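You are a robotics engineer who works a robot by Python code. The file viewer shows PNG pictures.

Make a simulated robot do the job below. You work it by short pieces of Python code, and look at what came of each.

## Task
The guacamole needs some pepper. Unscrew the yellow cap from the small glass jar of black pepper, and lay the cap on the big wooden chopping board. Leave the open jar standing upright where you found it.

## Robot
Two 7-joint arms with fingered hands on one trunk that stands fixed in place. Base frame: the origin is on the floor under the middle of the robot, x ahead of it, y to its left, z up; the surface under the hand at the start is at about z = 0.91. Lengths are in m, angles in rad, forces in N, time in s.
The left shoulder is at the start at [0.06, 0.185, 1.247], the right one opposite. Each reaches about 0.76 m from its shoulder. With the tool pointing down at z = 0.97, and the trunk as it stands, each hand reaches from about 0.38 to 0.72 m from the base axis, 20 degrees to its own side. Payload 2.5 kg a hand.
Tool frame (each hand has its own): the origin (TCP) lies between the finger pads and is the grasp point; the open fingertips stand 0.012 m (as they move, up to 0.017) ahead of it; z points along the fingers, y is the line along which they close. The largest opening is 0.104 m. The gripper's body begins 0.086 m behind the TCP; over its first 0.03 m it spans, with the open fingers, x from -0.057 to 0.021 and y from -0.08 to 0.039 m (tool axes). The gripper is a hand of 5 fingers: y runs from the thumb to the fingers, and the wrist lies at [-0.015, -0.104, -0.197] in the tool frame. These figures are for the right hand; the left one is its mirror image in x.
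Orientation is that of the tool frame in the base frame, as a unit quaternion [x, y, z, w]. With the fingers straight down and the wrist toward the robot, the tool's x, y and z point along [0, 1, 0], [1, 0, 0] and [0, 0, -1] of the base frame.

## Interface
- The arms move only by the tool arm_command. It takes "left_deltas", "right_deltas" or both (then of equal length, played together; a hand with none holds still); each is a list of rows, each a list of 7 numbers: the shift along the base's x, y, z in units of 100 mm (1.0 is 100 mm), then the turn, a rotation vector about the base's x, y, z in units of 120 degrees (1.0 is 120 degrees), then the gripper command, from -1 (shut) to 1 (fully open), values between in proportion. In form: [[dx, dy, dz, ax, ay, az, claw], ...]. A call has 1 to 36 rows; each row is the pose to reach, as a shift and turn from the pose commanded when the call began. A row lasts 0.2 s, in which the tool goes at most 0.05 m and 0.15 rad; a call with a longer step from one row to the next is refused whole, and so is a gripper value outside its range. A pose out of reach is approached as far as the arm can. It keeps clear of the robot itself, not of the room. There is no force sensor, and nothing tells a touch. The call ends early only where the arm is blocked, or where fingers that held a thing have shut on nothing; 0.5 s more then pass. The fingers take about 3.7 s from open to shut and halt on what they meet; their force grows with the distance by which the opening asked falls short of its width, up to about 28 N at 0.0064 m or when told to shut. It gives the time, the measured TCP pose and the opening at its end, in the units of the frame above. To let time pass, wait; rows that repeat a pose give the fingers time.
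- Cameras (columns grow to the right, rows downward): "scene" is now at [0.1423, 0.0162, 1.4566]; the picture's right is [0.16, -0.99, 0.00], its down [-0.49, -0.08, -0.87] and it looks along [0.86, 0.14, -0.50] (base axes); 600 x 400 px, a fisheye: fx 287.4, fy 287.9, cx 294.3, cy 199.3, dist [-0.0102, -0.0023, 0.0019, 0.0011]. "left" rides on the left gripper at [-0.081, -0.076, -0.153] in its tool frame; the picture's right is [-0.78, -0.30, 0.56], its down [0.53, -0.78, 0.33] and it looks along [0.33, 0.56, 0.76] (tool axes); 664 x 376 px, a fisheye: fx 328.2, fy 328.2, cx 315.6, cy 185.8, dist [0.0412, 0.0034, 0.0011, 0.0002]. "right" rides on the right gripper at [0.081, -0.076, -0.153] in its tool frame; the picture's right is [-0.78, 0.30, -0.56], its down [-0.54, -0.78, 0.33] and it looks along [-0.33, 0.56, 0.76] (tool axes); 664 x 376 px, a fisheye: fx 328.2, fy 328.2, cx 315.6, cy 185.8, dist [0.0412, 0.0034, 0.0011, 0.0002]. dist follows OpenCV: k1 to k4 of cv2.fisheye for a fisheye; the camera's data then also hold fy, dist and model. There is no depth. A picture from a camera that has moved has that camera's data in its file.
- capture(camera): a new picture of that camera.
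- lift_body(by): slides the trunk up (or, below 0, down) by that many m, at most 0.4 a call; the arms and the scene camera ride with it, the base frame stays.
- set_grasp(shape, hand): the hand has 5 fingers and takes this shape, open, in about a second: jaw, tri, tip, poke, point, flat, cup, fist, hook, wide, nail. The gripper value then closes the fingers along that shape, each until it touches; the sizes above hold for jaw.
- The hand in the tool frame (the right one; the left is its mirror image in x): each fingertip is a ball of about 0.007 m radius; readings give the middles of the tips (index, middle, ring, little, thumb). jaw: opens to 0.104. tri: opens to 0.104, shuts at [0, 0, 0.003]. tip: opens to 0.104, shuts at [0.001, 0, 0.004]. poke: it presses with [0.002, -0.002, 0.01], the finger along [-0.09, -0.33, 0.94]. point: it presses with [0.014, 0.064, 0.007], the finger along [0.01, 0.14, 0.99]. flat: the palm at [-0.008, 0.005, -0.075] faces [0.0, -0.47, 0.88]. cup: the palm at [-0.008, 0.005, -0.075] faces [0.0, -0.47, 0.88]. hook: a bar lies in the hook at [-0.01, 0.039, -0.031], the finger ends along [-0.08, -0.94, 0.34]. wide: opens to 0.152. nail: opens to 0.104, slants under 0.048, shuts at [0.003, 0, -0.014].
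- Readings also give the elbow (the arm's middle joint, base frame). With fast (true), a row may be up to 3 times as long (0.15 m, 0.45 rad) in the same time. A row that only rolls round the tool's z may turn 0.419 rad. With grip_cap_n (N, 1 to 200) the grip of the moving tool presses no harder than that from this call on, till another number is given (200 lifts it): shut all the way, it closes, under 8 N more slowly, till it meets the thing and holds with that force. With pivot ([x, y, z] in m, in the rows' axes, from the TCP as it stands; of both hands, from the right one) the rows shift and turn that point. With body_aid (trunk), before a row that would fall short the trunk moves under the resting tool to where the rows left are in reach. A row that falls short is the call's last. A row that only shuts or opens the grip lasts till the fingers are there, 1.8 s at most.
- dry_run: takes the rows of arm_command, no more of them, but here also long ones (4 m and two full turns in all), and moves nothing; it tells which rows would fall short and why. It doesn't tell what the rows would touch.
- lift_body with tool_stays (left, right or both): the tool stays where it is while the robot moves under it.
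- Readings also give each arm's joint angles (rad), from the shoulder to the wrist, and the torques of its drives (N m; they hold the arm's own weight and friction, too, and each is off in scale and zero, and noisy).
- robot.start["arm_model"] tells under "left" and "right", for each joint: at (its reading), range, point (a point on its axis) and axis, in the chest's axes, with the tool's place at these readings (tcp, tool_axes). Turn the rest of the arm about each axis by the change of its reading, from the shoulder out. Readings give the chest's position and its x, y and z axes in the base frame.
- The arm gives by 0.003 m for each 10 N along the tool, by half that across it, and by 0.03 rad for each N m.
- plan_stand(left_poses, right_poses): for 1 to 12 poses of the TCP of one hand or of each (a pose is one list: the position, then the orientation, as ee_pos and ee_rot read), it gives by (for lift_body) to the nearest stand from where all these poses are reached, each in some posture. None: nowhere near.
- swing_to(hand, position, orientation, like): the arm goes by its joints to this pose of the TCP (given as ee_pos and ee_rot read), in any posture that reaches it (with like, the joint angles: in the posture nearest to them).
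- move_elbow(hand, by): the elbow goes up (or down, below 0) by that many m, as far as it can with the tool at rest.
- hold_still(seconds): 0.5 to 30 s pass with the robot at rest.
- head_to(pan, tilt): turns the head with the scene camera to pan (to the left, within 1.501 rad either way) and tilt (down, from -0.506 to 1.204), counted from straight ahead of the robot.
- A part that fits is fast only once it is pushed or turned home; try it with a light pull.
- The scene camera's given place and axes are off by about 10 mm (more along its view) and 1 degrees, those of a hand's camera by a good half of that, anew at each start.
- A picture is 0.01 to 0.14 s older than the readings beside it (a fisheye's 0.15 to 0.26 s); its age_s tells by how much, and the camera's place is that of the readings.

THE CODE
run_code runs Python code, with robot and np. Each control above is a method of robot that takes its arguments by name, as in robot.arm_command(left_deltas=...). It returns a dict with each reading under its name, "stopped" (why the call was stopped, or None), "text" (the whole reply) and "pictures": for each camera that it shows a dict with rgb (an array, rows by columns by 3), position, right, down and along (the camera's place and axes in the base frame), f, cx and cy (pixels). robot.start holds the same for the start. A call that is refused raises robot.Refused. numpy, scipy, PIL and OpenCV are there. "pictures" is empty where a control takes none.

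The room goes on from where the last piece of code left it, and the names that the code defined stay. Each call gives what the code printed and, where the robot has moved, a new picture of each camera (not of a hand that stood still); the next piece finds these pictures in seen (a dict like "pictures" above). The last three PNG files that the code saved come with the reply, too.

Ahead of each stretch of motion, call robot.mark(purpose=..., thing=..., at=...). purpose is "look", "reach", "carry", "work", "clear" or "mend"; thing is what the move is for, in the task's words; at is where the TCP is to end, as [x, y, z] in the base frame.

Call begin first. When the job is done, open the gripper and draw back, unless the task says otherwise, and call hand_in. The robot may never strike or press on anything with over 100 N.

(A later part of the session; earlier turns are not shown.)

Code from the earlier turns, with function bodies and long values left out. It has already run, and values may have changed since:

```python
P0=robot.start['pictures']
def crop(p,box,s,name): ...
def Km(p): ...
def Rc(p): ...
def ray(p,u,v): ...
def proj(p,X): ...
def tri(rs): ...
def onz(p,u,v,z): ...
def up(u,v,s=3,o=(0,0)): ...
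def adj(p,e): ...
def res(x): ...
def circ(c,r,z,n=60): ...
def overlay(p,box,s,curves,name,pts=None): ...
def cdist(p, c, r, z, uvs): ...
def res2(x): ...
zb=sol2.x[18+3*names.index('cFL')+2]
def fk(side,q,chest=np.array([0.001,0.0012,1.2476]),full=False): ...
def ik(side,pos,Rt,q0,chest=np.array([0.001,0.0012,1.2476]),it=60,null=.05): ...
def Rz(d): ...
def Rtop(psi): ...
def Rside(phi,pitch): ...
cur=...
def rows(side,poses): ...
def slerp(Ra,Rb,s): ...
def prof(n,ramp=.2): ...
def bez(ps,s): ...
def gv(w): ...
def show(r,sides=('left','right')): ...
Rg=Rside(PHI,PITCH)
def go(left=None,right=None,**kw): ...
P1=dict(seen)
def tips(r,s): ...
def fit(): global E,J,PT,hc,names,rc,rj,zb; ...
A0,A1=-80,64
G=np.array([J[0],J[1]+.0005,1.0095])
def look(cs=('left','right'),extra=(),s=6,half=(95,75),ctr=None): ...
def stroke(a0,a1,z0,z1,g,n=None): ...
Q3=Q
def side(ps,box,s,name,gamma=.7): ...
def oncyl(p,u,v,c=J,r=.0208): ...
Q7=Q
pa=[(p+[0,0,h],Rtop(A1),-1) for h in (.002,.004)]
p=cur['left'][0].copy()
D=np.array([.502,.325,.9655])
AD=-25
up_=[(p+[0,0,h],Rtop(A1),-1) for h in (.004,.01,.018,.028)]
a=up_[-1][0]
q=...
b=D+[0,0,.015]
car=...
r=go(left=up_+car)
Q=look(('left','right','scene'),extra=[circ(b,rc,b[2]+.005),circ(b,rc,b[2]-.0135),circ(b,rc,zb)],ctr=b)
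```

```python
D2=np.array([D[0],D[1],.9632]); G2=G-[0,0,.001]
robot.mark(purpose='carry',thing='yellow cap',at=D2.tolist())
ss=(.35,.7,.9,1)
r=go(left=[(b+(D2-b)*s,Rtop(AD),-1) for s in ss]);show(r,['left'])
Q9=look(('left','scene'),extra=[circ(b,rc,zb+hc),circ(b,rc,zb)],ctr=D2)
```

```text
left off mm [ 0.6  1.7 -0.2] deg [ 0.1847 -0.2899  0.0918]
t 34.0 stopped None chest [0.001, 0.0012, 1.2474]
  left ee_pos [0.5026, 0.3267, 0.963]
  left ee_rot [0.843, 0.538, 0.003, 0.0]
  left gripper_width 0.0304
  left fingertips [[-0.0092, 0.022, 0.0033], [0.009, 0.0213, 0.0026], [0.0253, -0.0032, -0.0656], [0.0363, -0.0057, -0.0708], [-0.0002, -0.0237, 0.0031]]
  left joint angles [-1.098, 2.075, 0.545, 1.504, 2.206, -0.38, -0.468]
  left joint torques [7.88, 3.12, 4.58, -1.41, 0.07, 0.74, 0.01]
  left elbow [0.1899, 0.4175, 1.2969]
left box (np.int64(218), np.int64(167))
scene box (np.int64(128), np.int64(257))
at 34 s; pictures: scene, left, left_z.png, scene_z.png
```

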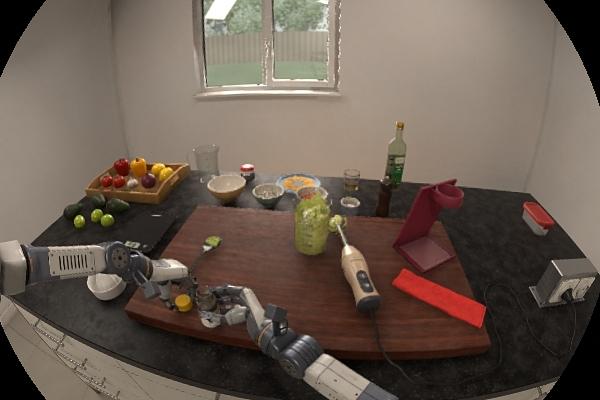

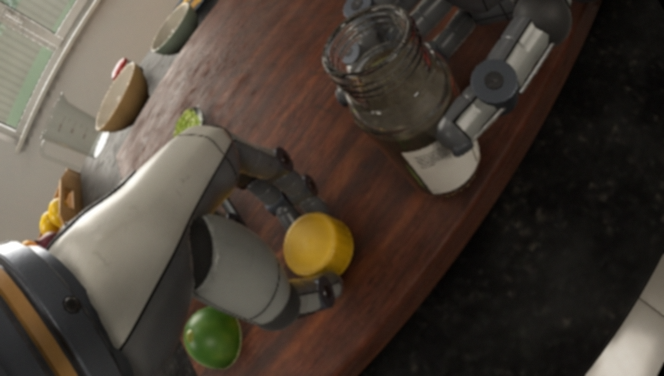

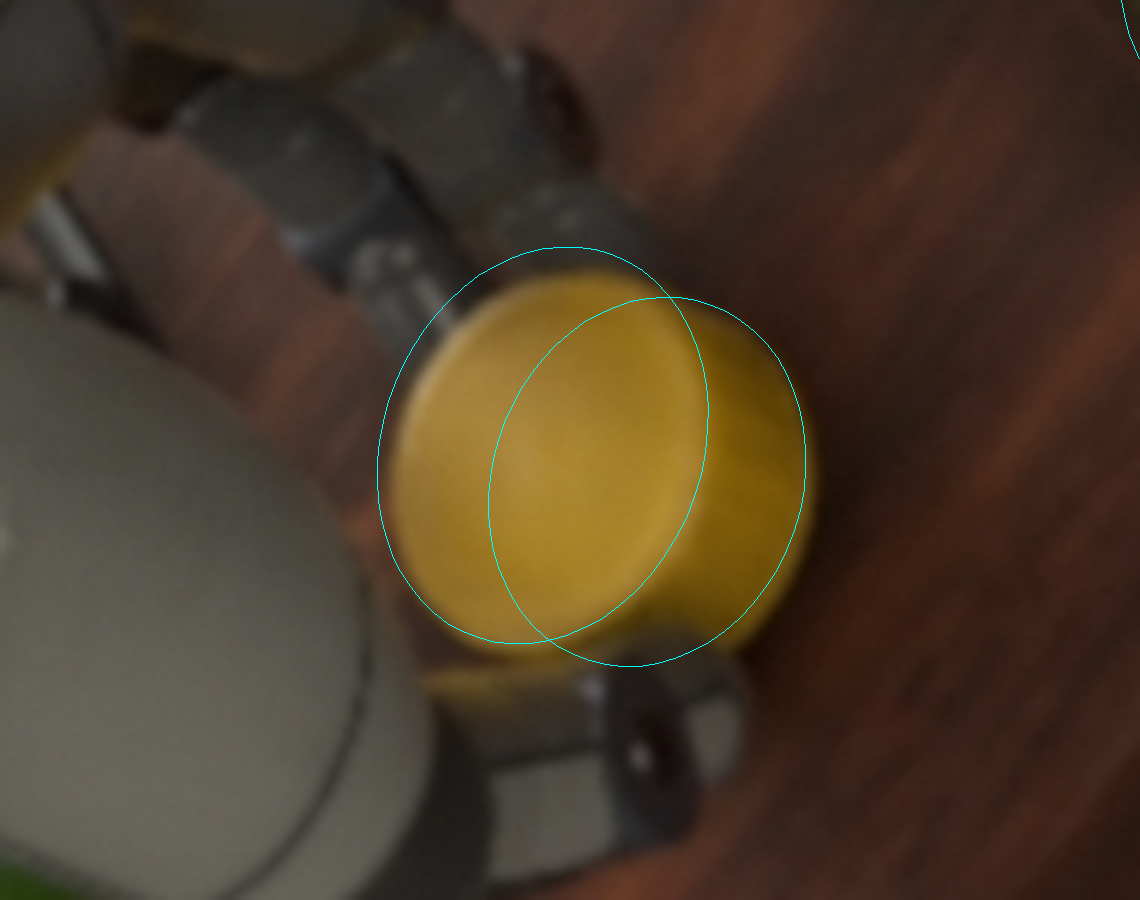

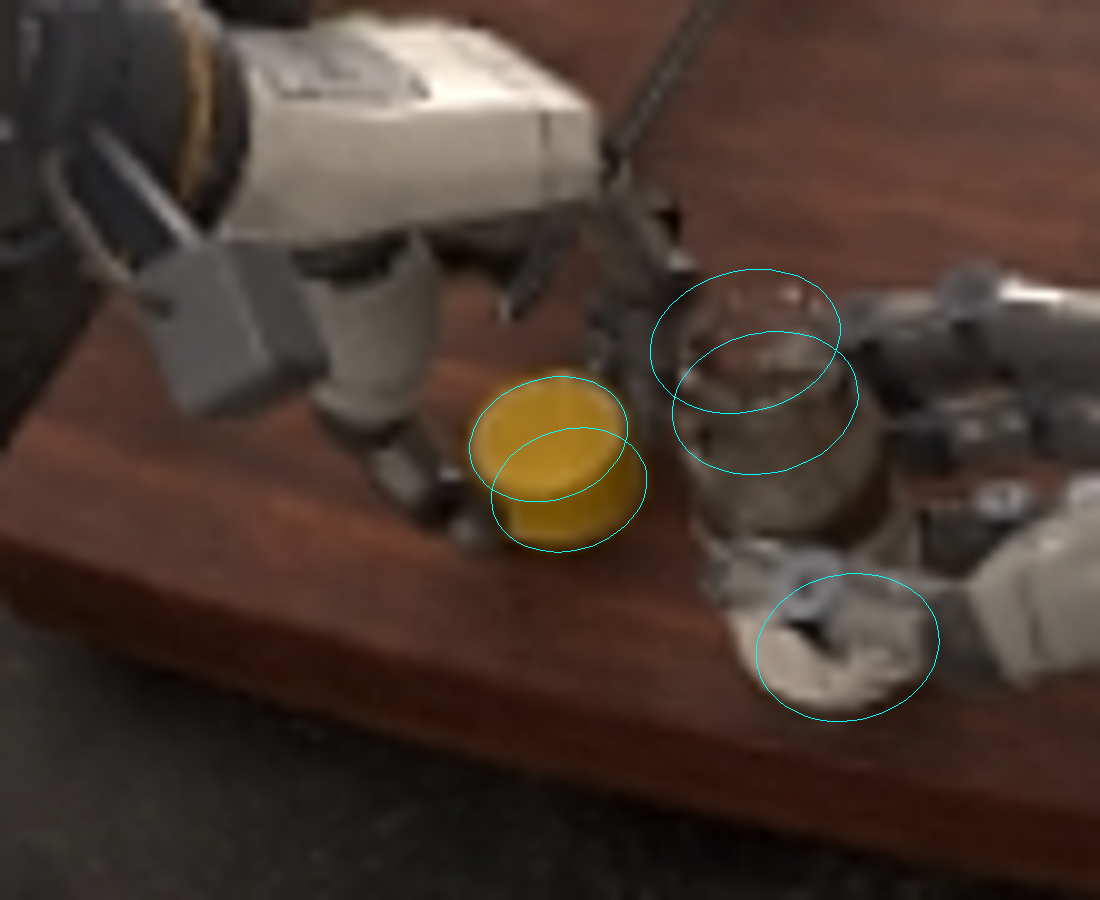

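```python
robot.mark(purpose='clear',thing='yellow cap and pepper jar',at=D2.tolist())
r=go(left=[(D2-[0,0,.0005],Rtop(AD),-1),(D2-[0,0,.0005],Rtop(AD),gv(.058))],right=[(G2,Rg,-1),(G2,Rg,gv(.076))]);show(r)
Q10=look(('left','right','scene'))
pr=prof(12,.3)
endL=np.array([.45,.37,1.14]); endR=G+[-.02,-.13,.06]
p=cur['left'][0]
pathL=[(bez([p,p+[0,0,.12],endL],s),Rtop(AD),gv(.058+.046*min(1,max(0,(s-.15)/.6)))) for s in pr]
pathR=[(bez([G2,G2-.11*Rg[:,2],endR],s),Rg,1) for s in pr]
print(robot.dry_run(left_deltas=rows('left',pathL),right_deltas=rows('right',pathR))['text'])
```

```text
left off mm [0.8 1.8 0.5] deg [ 0.0881 -0.3515  0.0918]
right off mm [ 2.136  -0.8032  0.7   ] deg [ 0.0821 -0.0027  0.2179]
t 35.7 stopped None chest [0.001, 0.0012, 1.2474]
  left ee_pos [0.5028, 0.3268, 0.9632]
  left ee_rot [0.843, 0.538, 0.003, 0.001]
  left gripper_width 0.0587
  left fingertips [[-0.0084, 0.0362, 0.0042], [0.0079, 0.0369, 0.0045], [0.0254, -0.0061, -0.0562], [0.0364, -0.0079, -0.0637], [-0.0003, -0.0369, 0.0032]]
  left joint angles [-1.098, 2.075, 0.545, 1.504, 2.204, -0.38, -0.466]
  left joint torques [7.94, 3.81, 4.48, -1.32, 0.08, 0.66, 0.01]
  left elbow [0.1899, 0.4175, 1.2969]
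  right ee_pos [0.4774, 0.2434, 1.0092]
  right ee_rot [0.518, 0.548, 0.451, -0.477]
  right gripper_width 0.0762
  right fingertips [[0.0053, 0.0458, 0.0041], [-0.0108, 0.0454, 0.0033], [-0.0274, 0.0442, 0.0007], [-0.0424, 0.045, -0.0125], [0.0005, -0.046, 0.0027]]
  right joint angles [0.627, -0.002, -1.052, 1.243, -2.534, 0.127, -1.726]
  right joint torques [9.15, -5.38, 3.14, 5.17, -0.11, -0.97, -0.12]
  right elbow [0.2244, -0.1663, 1.0351]
left box (np.int64(294), np.int64(7))
right box (np.int64(196), np.int64(156))
scene box (np.int64(150), np.int64(255))
every row is in reach
left fingertips at the last pose, as now bent (base frame): [[0.479, 0.348, 1.136], [0.487, 0.363, 1.136], [0.455, 0.396, 1.196], [0.458, 0.407, 1.203], [0.416, 0.387, 1.137]]
right fingertips at the last pose, as now bent (base frame): [[0.5, 0.121, 1.075], [0.5, 0.119, 1.058], [0.5, 0.114, 1.041], [0.501, 0.098, 1.029], [0.409, 0.115, 1.069]]
at 36 s; pictures: scene, right, left, left_z.png, right_z.png, scene_z.png
```

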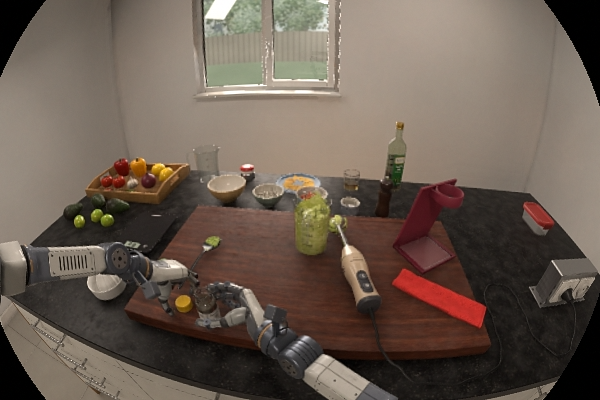

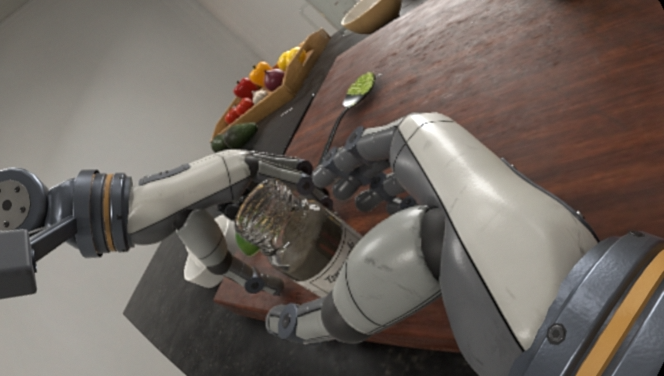

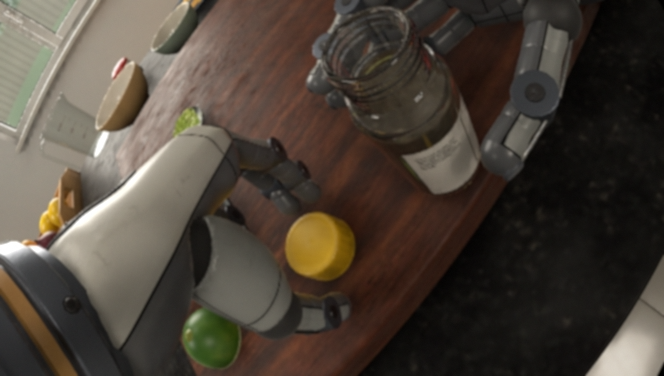

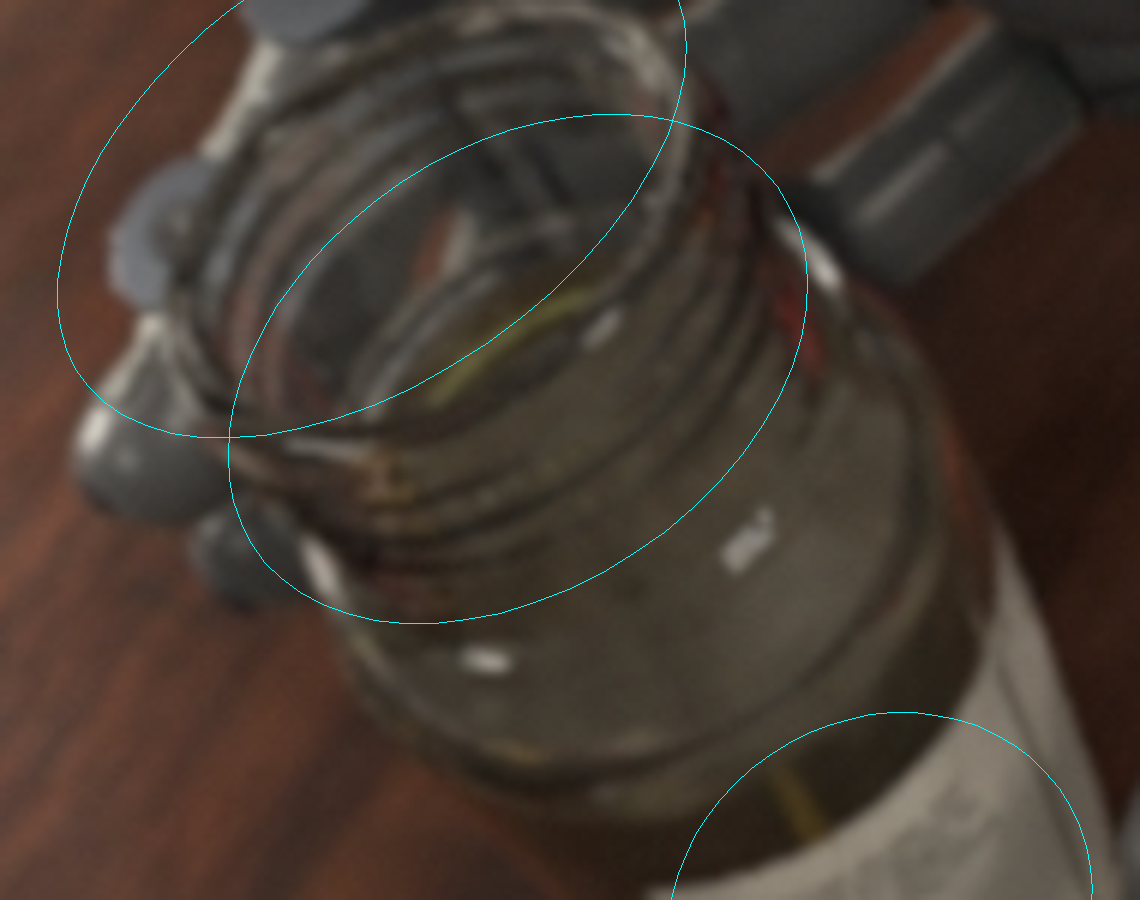

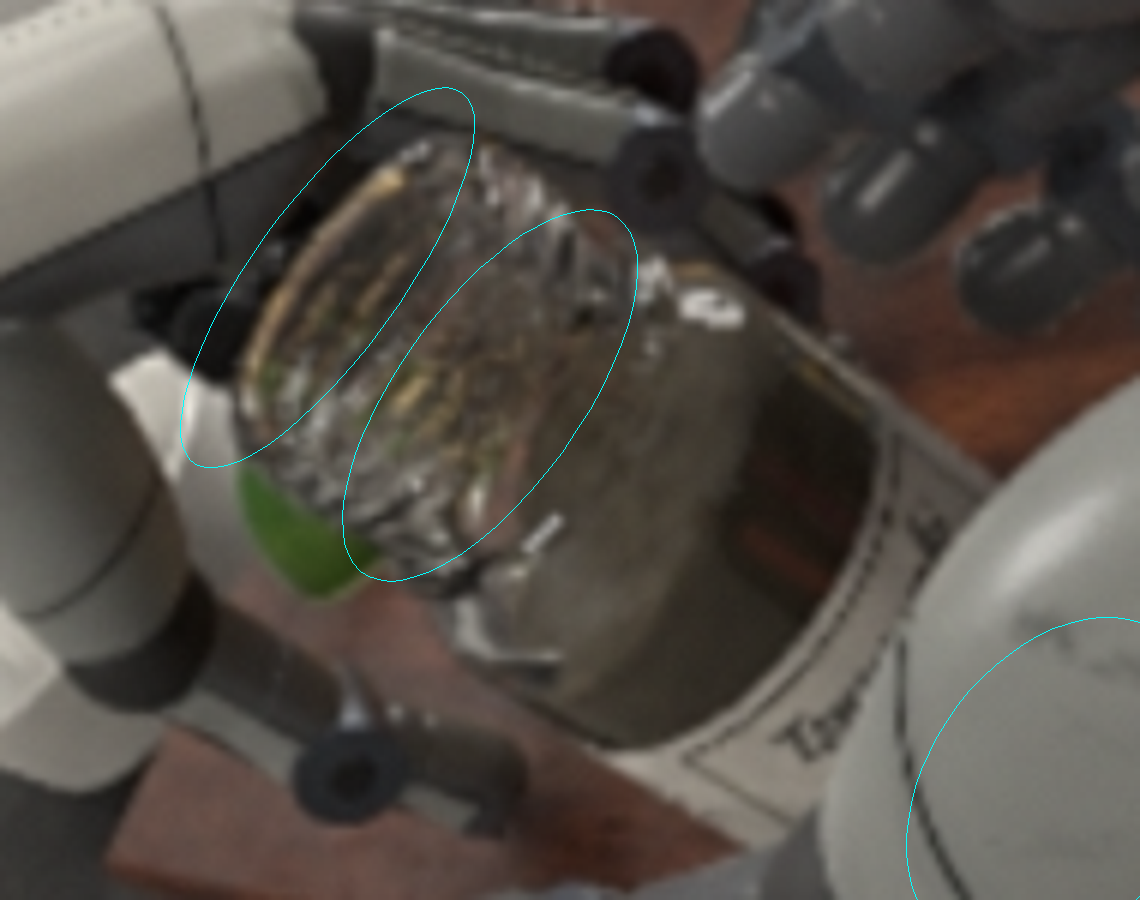

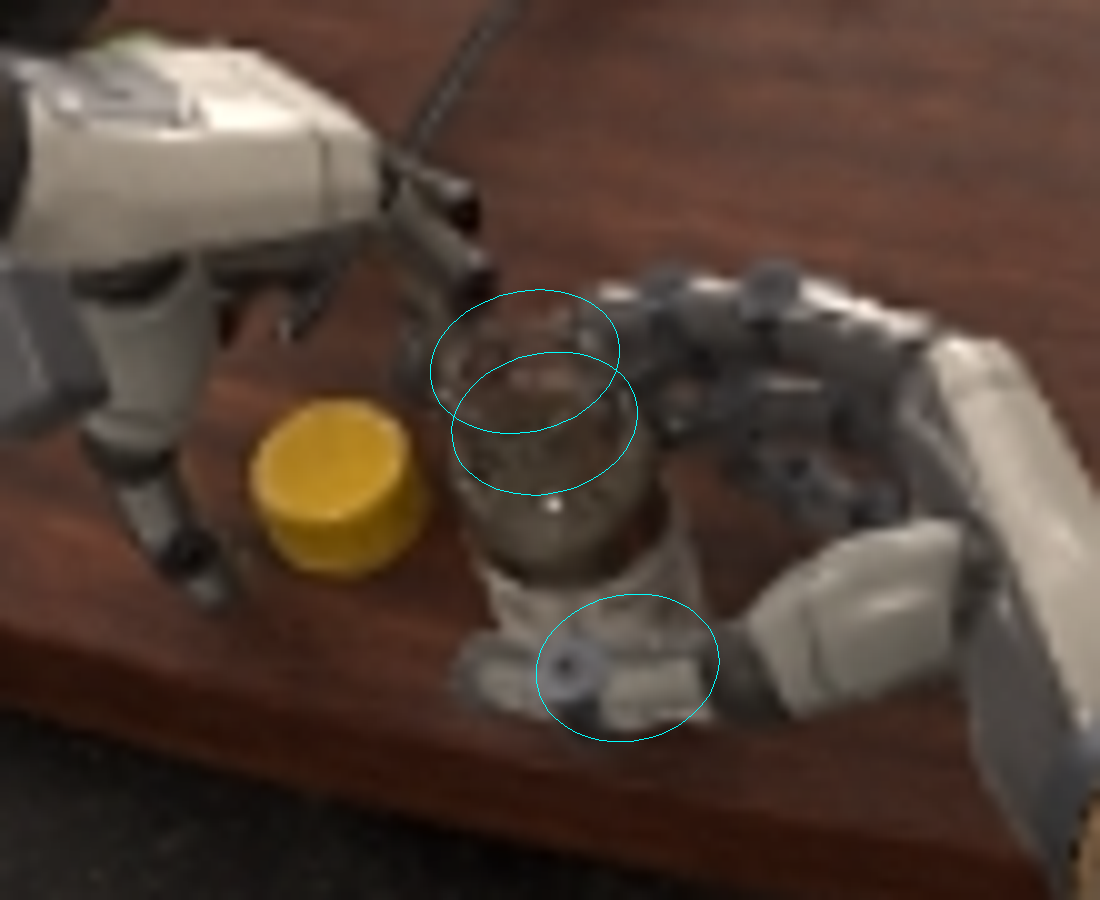

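```python
robot.mark(purpose='clear',thing='yellow cap and pepper jar',at=endL.tolist())
r=go(pathL,pathR);show(r)
Q11=look(('left','right','scene'))
side([P0['scene'],Q11['scene']],(120,225,260,345),7,'a.png',1)
side([P1['right'],Q11['right']],(180,170,350,340),5,'b.png',1)
side([P1['scene'],Q11['scene']],(40,110,600,400),2,'c.png',1)
```

```text
left off mm [ 0.6  1.8 -0.3] deg [-0.0616  0.0967 -0.1631]
right off mm [-1.464  -0.1032 -0.6   ] deg [0.0275 0.0491 0.155 ]
t 38.5 stopped None chest [0.001, 0.0012, 1.2474]
  left ee_pos [0.4506, 0.3718, 1.1397]
  left ee_rot [0.844, 0.536, -0.001, 0.0]
  left gripper_width 0.0995
  left fingertips [[-0.0093, 0.0593, 0.0031], [0.0091, 0.0579, 0.0041], [0.0246, -0.007, -0.0561], [0.0361, -0.0086, -0.0617], [-0.0003, -0.0588, 0.0017]]
  left joint angles [-0.337, 1.836, 0.422, 1.595, 2.039, -1.026, -0.361]
  left joint torques [5.74, 8.01, 5.31, -1.39, 0.22, 0.62, -0.05]
  left elbow [0.1007, 0.4441, 1.3172]
  right ee_pos [0.4538, 0.1141, 1.0689]
  right ee_rot [0.519, 0.548, 0.451, -0.477]
  right gripper_width 0.0989
  right fingertips [[0.0059, 0.058, 0.003], [-0.0114, 0.0594, 0.0032], [-0.0282, 0.06, 0.0001], [-0.0427, 0.0567, -0.0185], [0.0, -0.0602, 0.0015]]
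  right joint angles [0.592, 0.489, -0.965, 1.817, -2.402, 0.288, -1.628]
  right joint torques [8.78, 0.13, 4.36, 4.55, -0.02, -1.03, -0.12]
  right elbow [0.2056, -0.2956, 1.0485]
left box (np.int64(352), np.int64(66))
right box (np.int64(169), np.int64(181))
scene box (np.int64(150), np.int64(255))
at 39 s; pictures: scene, right, left, scene_z.png, a.png, b.png
```

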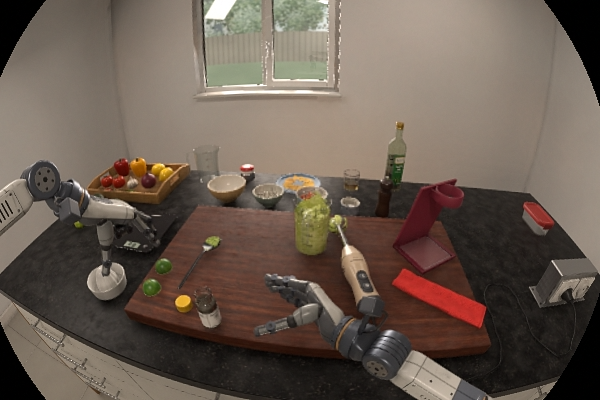

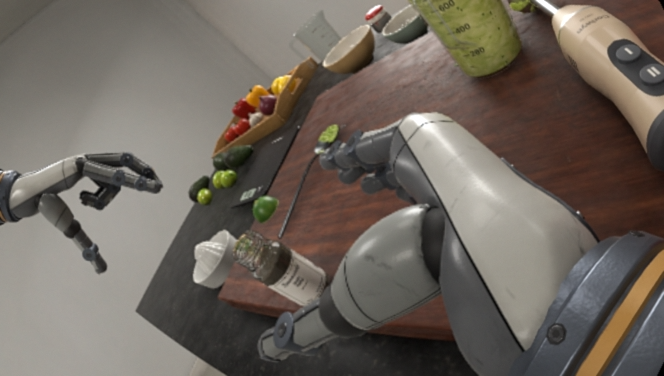

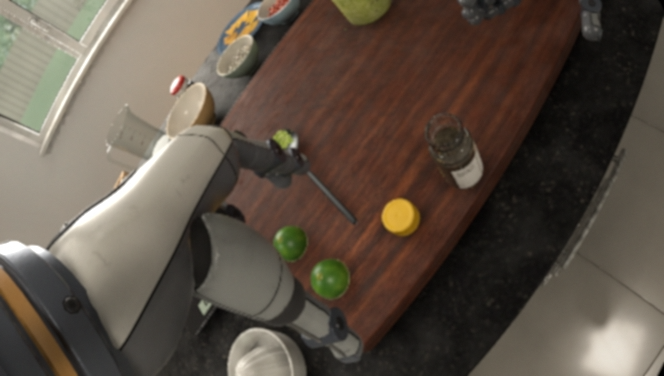

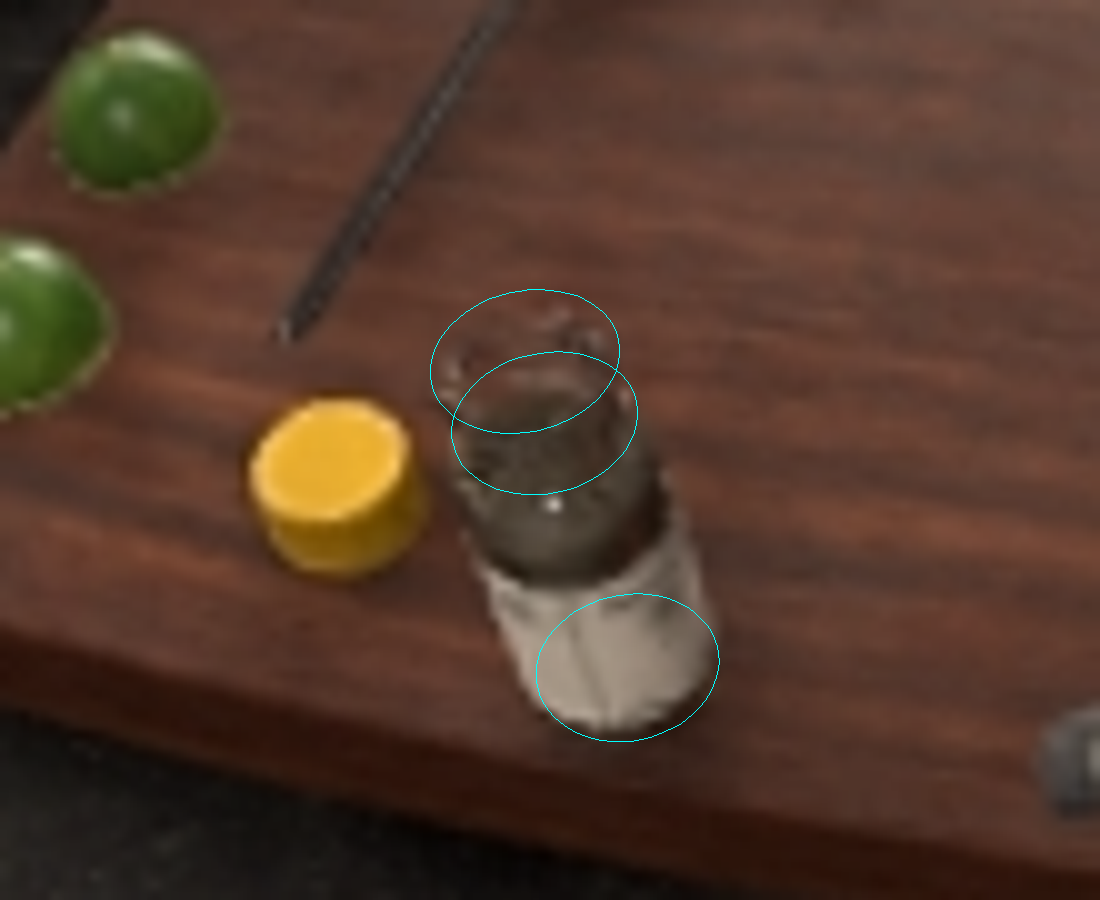

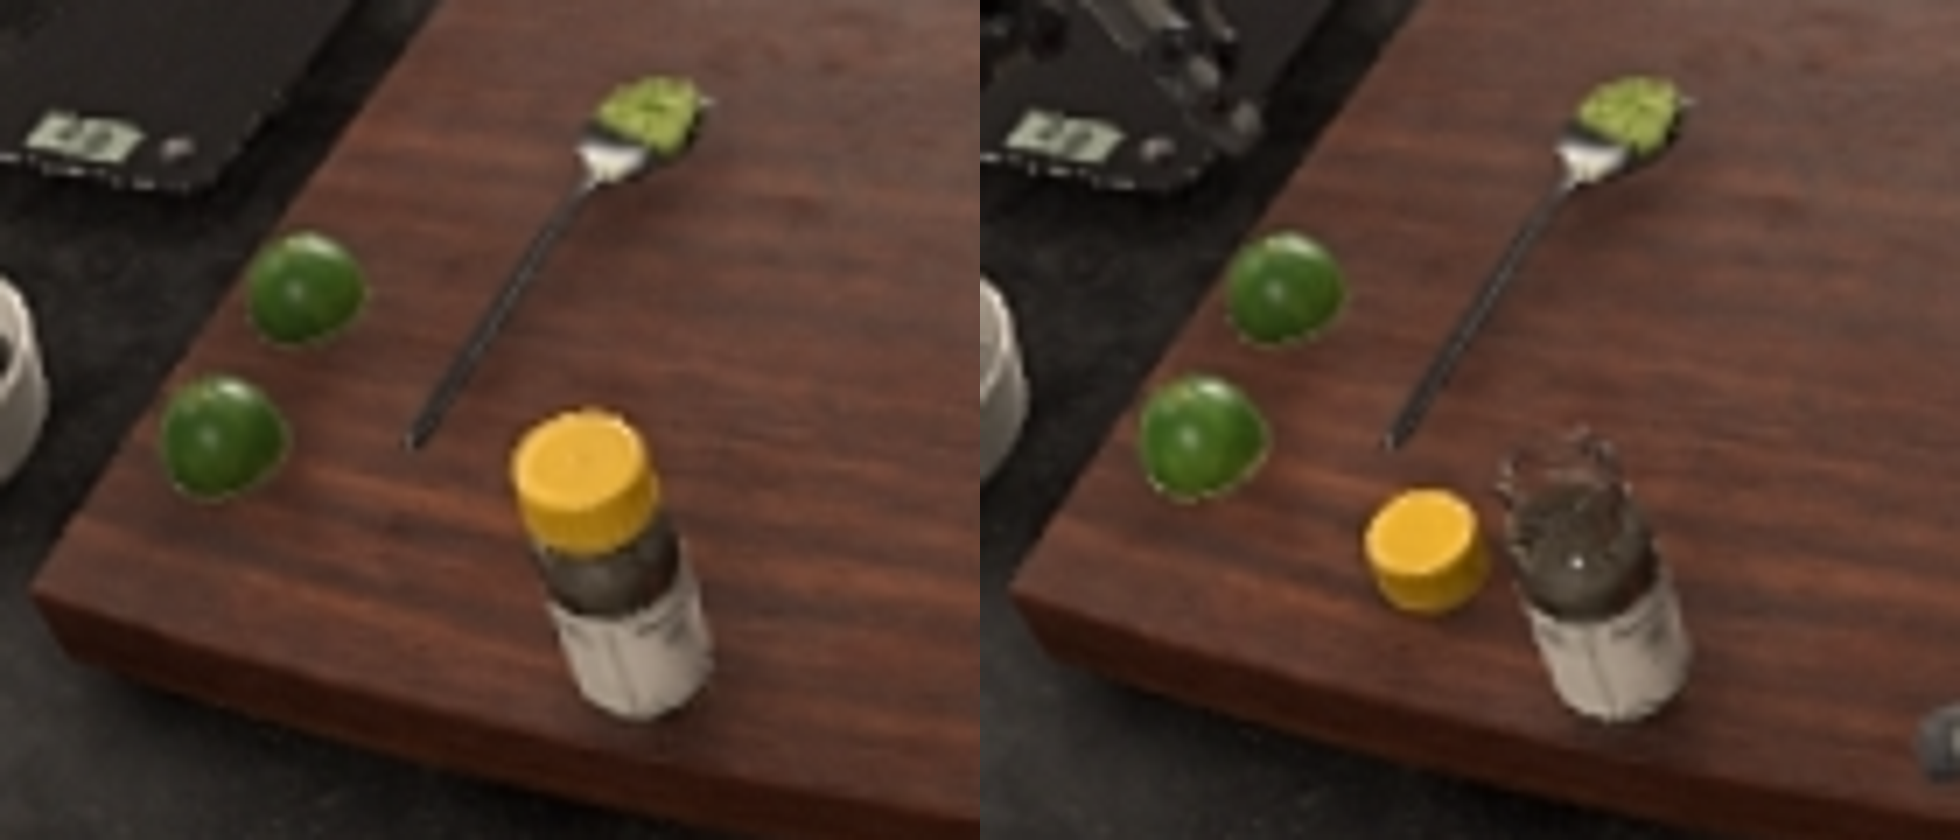

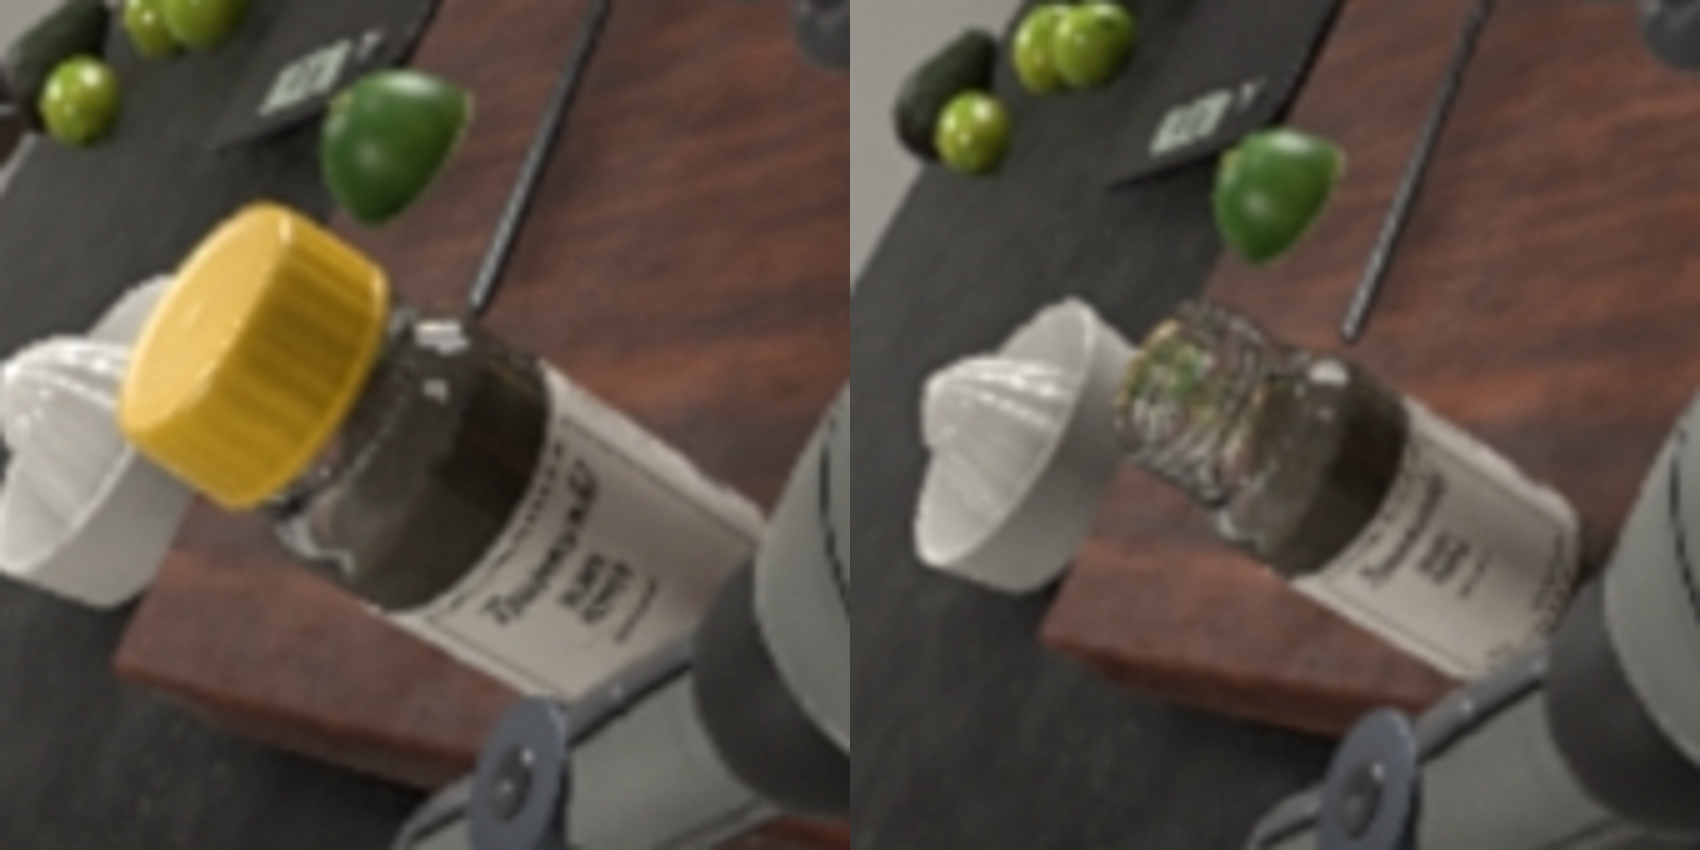

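Request:
hand_in()

```text
Handed in.
```

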